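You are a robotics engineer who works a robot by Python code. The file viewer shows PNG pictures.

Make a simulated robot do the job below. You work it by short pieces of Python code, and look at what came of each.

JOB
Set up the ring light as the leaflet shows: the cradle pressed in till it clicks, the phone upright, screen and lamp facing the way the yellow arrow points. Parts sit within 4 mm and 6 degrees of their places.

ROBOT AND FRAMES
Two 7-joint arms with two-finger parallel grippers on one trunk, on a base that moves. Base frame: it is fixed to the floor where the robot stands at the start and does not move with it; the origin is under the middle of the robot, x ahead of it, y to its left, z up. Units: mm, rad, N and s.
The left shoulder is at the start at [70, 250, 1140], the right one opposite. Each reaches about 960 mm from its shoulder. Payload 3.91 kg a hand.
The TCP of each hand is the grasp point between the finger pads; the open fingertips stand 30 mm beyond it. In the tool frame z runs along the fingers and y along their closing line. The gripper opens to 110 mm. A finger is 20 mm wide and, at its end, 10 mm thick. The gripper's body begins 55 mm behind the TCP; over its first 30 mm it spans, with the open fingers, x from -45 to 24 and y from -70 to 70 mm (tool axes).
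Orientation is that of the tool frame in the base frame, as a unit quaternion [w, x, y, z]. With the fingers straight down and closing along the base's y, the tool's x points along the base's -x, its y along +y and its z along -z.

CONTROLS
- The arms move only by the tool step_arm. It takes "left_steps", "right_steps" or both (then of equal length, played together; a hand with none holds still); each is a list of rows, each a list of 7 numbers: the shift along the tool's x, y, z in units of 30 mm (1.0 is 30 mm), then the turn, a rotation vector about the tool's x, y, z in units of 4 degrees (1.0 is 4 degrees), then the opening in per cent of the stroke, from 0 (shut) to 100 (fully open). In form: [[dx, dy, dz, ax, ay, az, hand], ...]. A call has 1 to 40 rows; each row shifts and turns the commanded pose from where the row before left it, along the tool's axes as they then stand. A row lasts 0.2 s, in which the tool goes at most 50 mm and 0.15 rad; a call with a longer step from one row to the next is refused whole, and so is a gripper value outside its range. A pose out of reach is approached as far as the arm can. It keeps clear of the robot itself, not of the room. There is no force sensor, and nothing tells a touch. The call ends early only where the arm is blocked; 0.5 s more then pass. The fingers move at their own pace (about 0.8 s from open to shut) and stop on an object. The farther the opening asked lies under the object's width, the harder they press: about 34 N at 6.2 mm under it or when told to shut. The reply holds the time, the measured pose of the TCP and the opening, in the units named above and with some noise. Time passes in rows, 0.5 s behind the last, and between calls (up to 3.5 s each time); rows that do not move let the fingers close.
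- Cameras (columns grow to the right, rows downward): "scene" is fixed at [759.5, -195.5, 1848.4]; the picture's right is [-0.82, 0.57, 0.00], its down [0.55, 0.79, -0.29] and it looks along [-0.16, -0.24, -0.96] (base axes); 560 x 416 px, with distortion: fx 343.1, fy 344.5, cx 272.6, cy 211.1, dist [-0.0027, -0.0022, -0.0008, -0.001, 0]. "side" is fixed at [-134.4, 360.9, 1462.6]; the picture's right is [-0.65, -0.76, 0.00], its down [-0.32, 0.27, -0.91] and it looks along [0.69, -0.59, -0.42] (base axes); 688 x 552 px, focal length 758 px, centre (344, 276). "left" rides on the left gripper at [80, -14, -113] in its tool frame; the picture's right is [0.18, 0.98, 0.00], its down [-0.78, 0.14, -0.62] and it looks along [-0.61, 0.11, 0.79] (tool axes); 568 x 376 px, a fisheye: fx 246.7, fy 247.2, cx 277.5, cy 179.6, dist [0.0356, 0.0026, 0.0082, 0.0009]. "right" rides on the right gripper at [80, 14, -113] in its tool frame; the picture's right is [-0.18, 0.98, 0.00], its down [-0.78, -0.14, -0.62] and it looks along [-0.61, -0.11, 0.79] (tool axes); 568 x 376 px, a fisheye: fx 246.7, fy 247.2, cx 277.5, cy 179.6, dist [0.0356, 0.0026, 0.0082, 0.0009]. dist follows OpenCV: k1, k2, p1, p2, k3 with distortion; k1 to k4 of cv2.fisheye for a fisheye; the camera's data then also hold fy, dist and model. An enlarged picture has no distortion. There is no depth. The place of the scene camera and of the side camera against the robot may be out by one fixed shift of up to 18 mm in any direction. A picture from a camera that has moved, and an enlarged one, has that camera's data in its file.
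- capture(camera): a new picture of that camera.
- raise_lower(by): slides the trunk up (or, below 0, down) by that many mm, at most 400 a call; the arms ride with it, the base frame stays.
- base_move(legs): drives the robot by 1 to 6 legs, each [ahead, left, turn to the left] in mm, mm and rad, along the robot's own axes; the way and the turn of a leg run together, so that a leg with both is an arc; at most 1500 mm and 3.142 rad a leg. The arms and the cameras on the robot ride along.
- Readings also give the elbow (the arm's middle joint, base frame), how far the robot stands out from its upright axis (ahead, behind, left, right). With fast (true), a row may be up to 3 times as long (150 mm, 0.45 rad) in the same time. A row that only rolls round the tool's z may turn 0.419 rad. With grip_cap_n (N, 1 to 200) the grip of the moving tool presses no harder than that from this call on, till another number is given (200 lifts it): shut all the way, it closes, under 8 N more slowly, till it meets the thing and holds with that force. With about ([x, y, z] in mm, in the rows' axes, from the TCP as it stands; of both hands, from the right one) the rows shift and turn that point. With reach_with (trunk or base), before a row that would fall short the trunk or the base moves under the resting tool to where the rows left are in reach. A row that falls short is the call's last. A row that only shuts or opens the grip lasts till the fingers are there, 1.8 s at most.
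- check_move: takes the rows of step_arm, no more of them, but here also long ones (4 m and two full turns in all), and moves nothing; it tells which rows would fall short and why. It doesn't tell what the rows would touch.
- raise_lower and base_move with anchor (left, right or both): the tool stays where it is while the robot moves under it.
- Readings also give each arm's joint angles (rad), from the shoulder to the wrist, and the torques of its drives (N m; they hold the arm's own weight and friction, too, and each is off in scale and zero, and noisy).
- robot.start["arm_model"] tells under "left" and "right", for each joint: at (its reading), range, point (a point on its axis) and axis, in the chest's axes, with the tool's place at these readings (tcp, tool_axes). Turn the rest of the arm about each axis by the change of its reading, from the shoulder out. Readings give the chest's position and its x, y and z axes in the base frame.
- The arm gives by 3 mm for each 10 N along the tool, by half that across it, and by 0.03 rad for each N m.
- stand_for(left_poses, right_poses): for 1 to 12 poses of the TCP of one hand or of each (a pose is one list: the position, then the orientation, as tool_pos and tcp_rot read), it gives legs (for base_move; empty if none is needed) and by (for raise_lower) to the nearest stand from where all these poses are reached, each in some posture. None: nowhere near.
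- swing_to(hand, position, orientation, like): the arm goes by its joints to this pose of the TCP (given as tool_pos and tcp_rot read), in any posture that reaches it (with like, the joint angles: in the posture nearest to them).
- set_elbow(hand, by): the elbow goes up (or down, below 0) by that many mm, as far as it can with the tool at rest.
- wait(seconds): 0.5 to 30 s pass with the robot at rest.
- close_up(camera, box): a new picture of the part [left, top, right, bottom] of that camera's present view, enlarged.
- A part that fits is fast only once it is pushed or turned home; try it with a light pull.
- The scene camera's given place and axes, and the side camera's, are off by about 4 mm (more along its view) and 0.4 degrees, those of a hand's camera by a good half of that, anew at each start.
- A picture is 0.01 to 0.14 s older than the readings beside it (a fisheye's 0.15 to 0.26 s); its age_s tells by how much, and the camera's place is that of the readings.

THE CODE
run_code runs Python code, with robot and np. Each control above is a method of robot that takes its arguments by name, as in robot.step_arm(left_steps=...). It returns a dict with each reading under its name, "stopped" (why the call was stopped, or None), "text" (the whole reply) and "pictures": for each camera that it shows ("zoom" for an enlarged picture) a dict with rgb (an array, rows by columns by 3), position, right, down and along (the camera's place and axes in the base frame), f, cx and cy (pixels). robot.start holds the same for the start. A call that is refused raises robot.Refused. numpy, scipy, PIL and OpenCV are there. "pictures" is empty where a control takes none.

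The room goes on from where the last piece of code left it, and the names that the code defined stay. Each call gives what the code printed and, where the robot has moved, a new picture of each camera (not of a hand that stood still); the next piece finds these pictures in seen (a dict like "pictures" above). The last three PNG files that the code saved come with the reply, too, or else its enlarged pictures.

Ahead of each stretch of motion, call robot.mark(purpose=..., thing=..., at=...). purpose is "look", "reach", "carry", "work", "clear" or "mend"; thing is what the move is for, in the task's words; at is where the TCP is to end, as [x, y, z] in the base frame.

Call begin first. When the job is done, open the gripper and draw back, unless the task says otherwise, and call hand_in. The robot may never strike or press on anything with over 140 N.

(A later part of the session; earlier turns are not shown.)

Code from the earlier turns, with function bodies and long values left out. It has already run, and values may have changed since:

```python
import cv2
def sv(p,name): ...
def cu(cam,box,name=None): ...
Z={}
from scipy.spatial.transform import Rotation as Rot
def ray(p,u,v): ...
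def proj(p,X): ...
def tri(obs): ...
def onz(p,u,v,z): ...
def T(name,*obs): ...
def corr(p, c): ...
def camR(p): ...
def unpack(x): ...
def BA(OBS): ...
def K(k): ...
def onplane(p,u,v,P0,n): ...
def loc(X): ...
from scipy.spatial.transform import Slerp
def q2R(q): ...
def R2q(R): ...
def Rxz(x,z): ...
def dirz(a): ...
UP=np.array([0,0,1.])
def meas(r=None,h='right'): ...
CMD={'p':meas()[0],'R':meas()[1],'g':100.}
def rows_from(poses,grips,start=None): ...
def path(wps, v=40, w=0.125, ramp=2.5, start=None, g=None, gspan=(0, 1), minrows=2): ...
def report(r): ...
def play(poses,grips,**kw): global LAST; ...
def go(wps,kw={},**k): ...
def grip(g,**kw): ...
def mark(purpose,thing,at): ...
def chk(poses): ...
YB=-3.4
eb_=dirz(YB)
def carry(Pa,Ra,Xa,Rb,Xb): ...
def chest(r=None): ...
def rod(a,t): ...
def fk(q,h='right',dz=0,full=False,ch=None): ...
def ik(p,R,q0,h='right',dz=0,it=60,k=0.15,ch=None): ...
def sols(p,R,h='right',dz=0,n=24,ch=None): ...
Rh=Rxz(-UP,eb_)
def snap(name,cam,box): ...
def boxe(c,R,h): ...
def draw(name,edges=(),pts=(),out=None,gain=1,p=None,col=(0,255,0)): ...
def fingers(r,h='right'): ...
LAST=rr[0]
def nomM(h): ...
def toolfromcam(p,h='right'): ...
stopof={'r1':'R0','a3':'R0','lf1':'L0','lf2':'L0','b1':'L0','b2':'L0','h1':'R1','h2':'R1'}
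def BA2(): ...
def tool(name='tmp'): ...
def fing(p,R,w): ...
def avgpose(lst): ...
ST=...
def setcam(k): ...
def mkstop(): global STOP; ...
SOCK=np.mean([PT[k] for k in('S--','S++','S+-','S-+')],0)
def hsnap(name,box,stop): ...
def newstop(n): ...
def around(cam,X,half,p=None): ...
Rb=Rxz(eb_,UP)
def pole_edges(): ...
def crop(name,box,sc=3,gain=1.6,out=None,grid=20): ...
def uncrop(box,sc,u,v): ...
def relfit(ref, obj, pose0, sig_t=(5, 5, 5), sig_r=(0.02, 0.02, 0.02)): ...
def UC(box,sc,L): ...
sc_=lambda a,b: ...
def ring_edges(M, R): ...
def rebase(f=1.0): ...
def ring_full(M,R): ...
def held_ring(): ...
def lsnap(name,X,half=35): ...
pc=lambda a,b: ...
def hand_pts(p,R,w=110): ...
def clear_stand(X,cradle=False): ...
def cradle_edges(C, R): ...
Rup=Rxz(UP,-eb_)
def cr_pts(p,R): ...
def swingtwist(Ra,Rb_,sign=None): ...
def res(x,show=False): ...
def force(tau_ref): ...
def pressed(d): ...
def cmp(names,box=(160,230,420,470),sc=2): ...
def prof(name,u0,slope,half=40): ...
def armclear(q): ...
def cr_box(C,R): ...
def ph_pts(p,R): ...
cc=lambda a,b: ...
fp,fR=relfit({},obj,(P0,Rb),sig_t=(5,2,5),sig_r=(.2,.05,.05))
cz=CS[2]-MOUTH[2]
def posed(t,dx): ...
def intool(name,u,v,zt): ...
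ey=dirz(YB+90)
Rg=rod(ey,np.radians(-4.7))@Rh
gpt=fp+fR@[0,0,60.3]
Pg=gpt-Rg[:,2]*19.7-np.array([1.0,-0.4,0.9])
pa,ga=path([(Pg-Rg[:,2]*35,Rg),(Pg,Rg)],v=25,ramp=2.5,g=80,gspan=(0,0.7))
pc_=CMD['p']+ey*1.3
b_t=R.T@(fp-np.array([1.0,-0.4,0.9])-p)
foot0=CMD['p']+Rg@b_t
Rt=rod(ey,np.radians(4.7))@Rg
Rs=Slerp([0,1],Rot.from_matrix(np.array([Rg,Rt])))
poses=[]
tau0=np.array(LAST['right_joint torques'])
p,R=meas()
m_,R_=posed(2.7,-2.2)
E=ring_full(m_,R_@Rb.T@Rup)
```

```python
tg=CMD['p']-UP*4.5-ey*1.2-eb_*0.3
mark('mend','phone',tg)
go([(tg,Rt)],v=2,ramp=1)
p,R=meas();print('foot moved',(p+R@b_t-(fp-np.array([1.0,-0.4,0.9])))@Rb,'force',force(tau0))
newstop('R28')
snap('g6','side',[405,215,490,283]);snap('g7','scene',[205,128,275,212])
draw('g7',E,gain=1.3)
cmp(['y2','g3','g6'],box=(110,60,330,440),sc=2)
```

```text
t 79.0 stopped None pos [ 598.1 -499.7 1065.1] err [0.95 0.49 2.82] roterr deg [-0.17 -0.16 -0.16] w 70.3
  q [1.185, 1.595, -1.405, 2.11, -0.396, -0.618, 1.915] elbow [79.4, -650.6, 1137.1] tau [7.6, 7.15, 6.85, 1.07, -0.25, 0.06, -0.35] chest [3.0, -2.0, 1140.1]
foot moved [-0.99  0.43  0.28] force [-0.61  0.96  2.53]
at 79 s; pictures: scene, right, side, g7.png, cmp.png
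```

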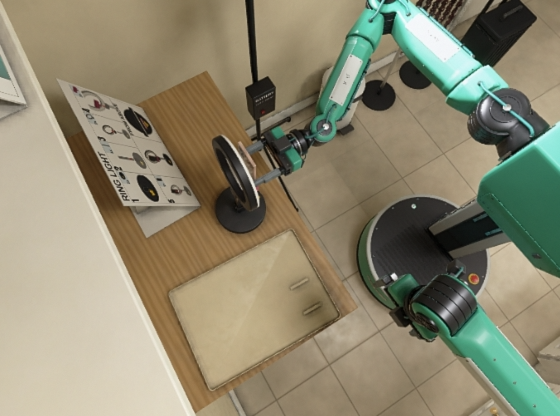

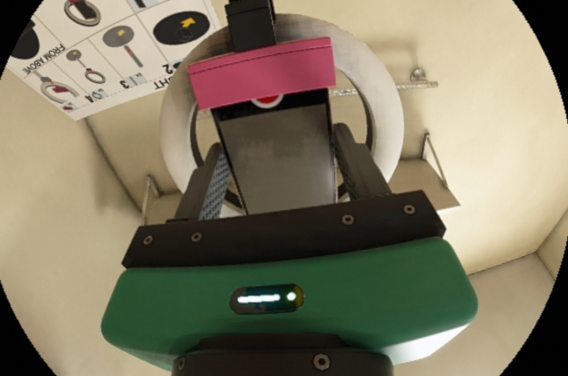

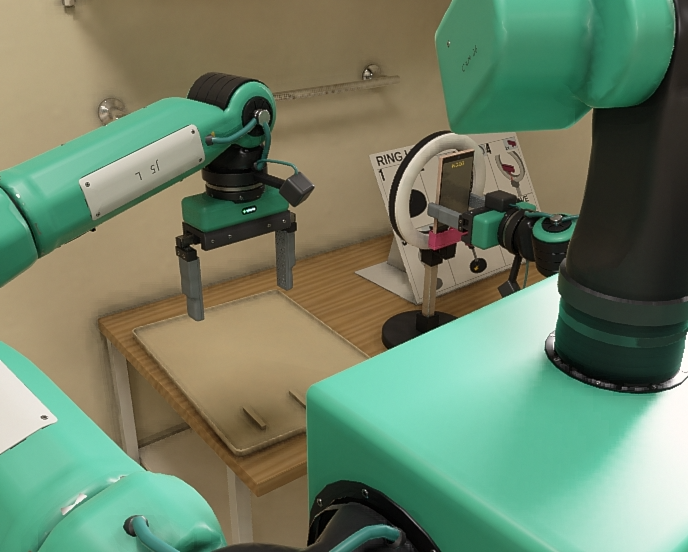

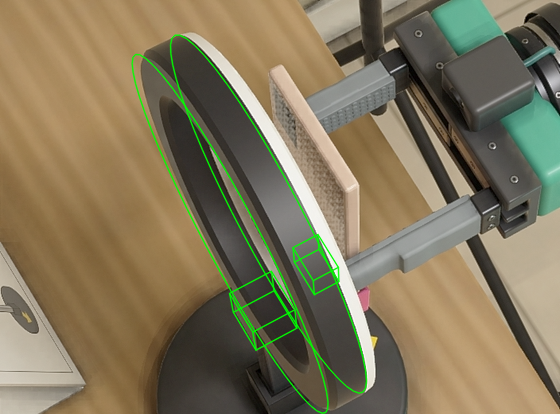

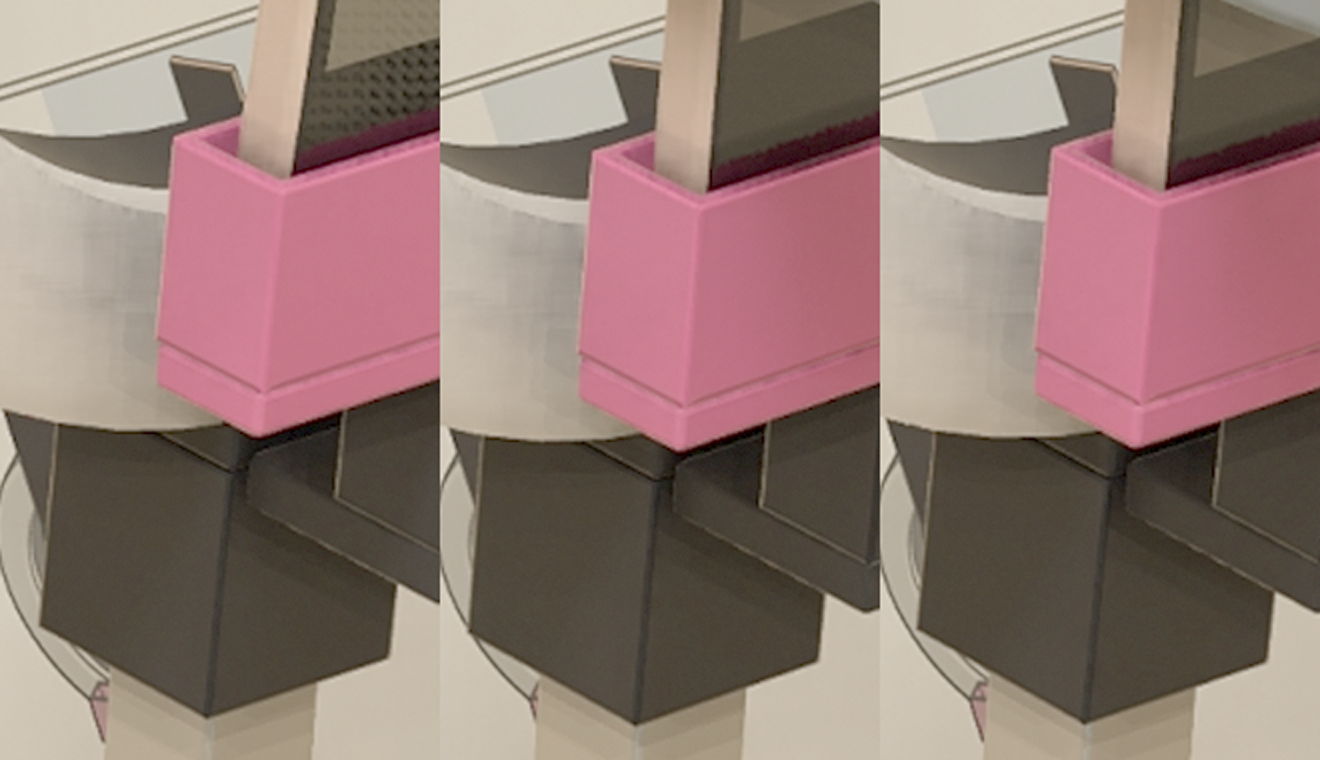

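```python
mark('clear','phone',CMD['p'])
play([(CMD['p'],Rt)]*3,[61,68,85])
snap('g8','side',[415,140,500,240]);snap('g9','scene',[205,128,275,212])
m_,R_=posed(2.7,-2.4)
Eph=boxe(m_+R_@[-34.6,0.5,cz-13.15+5+72.5],R_,[4,35,72.5])
for n in('g8','g9'): draw(n,Eph,gain=1.3)
```

```text
t 80.1 stopped None pos [ 598.6 -498.5 1062.3] err [1.45 1.69 0.02] roterr deg [ 0.25  0.15 -0.25] w 93.7
  q [1.183, 1.593, -1.403, 2.108, -0.386, -0.614, 1.915] elbow [84.0, -651.0, 1139.9] tau [9.93, 7.09, 8.68, 0.93, -0.57, -0.07, -0.34] chest [3.2, -2.3, 1140.0]
at 80 s; pictures: scene, right, side, g8.png, g9.png
```

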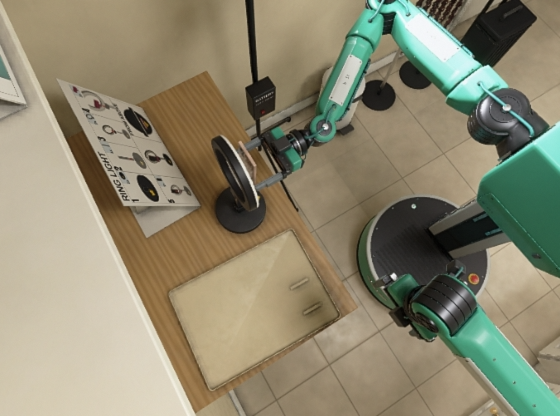

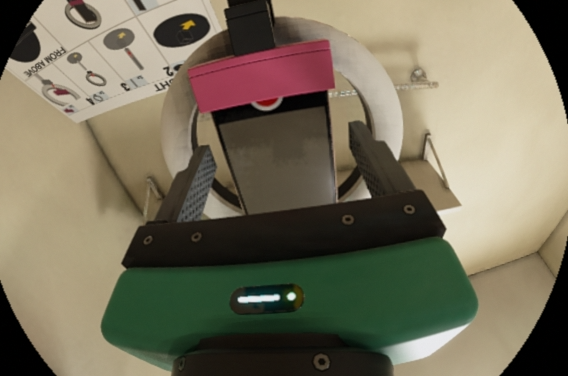

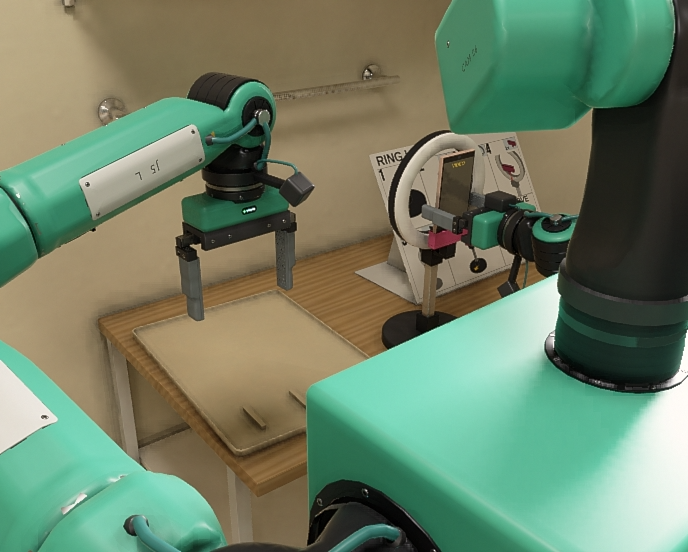

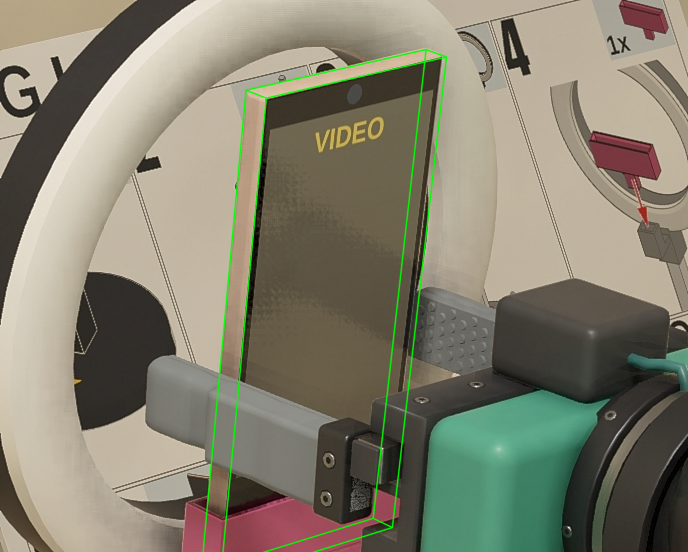

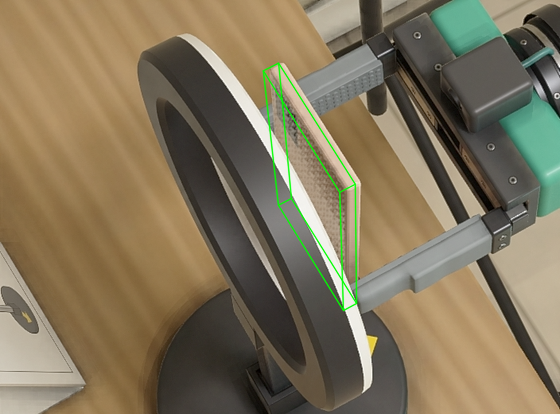

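```python
back=CMD['p']-Rt[:,2]*110
mark('clear','phone',back)
go([(back,Rt)],v=28,ramp=2.5,g=100,gspan=(0.3,0.9))
snap('e0','side',[415,140,500,240])
robot.wait(seconds=6)
snap('e1','side',[415,140,500,240]);snap('e2','scene',[205,128,275,212]);snap('e3','side',[345,120,530,350])
print('change in 6 s',np.abs(cv2.GaussianBlur(Z['e0']['rgb'].astype(float),(5,5),0)-cv2.GaussianBlur(Z['e1']['rgb'].astype(float),(5,5),0)).mean())
draw('e1',Eph,gain=1.3);draw('e2',gain=1.3);draw('e3',boxe(SOCK-UP*16,Rb,[14,14,16]),gain=1.2)
```

```text
t 82.0 stopped None pos [ 488.3 -491.8 1062. ] err [ 0.96  1.86 -0.28] roterr deg [ 0.49  0.07 -0.33] w 108.3
  q [1.213, 1.861, -1.55, 2.365, -0.572, -0.656, 2.079] elbow [-19.3, -638.2, 1177.4] tau [3.62, 5.6, 7.27, 0.96, -0.59, -0.13, -0.38] chest [3.7, -2.4, 1142.4]
change in 6 s 0.4038685900537422
at 88 s; pictures: scene, right, side, e1.png, e2.png, e3.png
```

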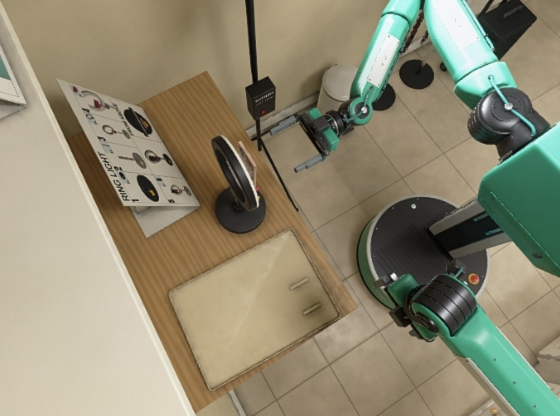

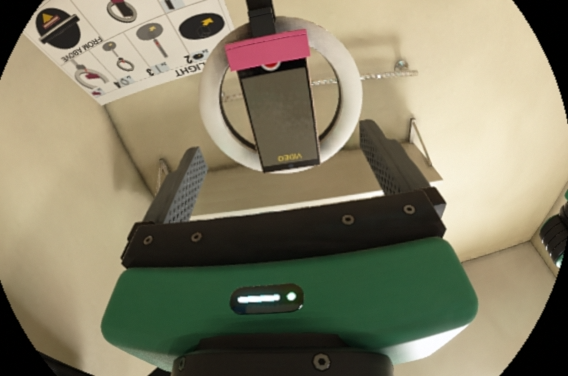

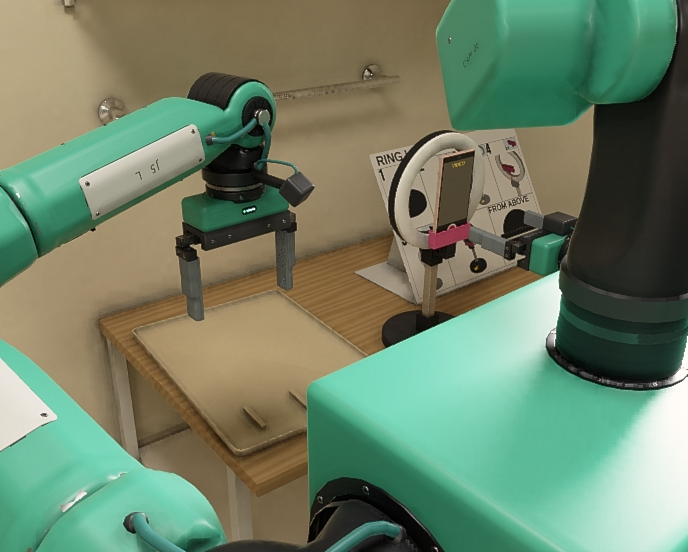

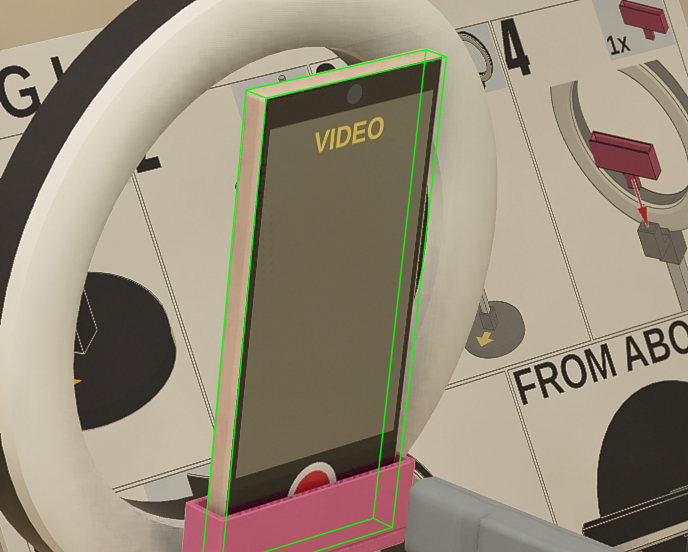

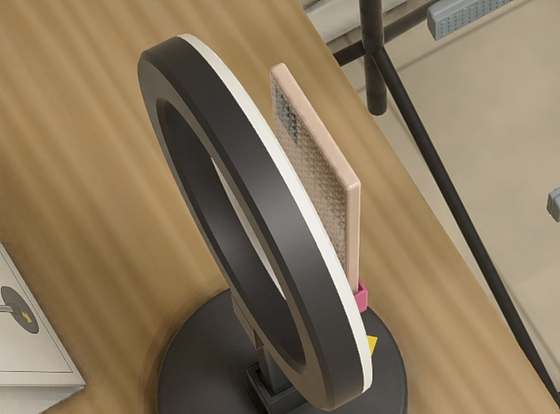

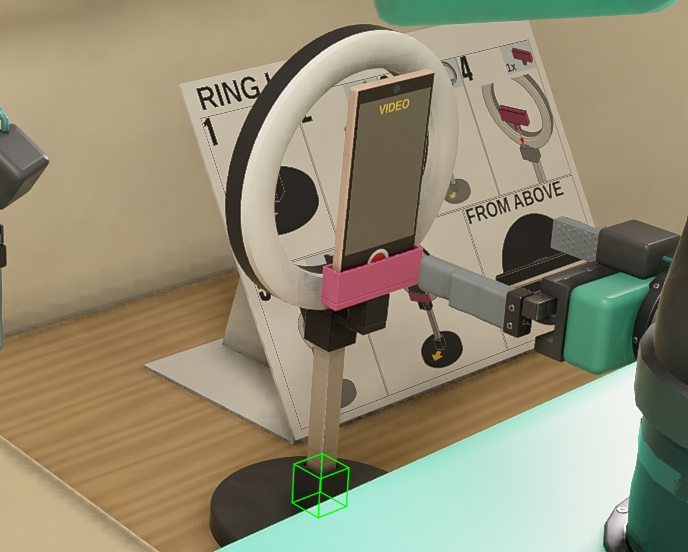

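Request:
hand_in()

```text
Handed in.
```

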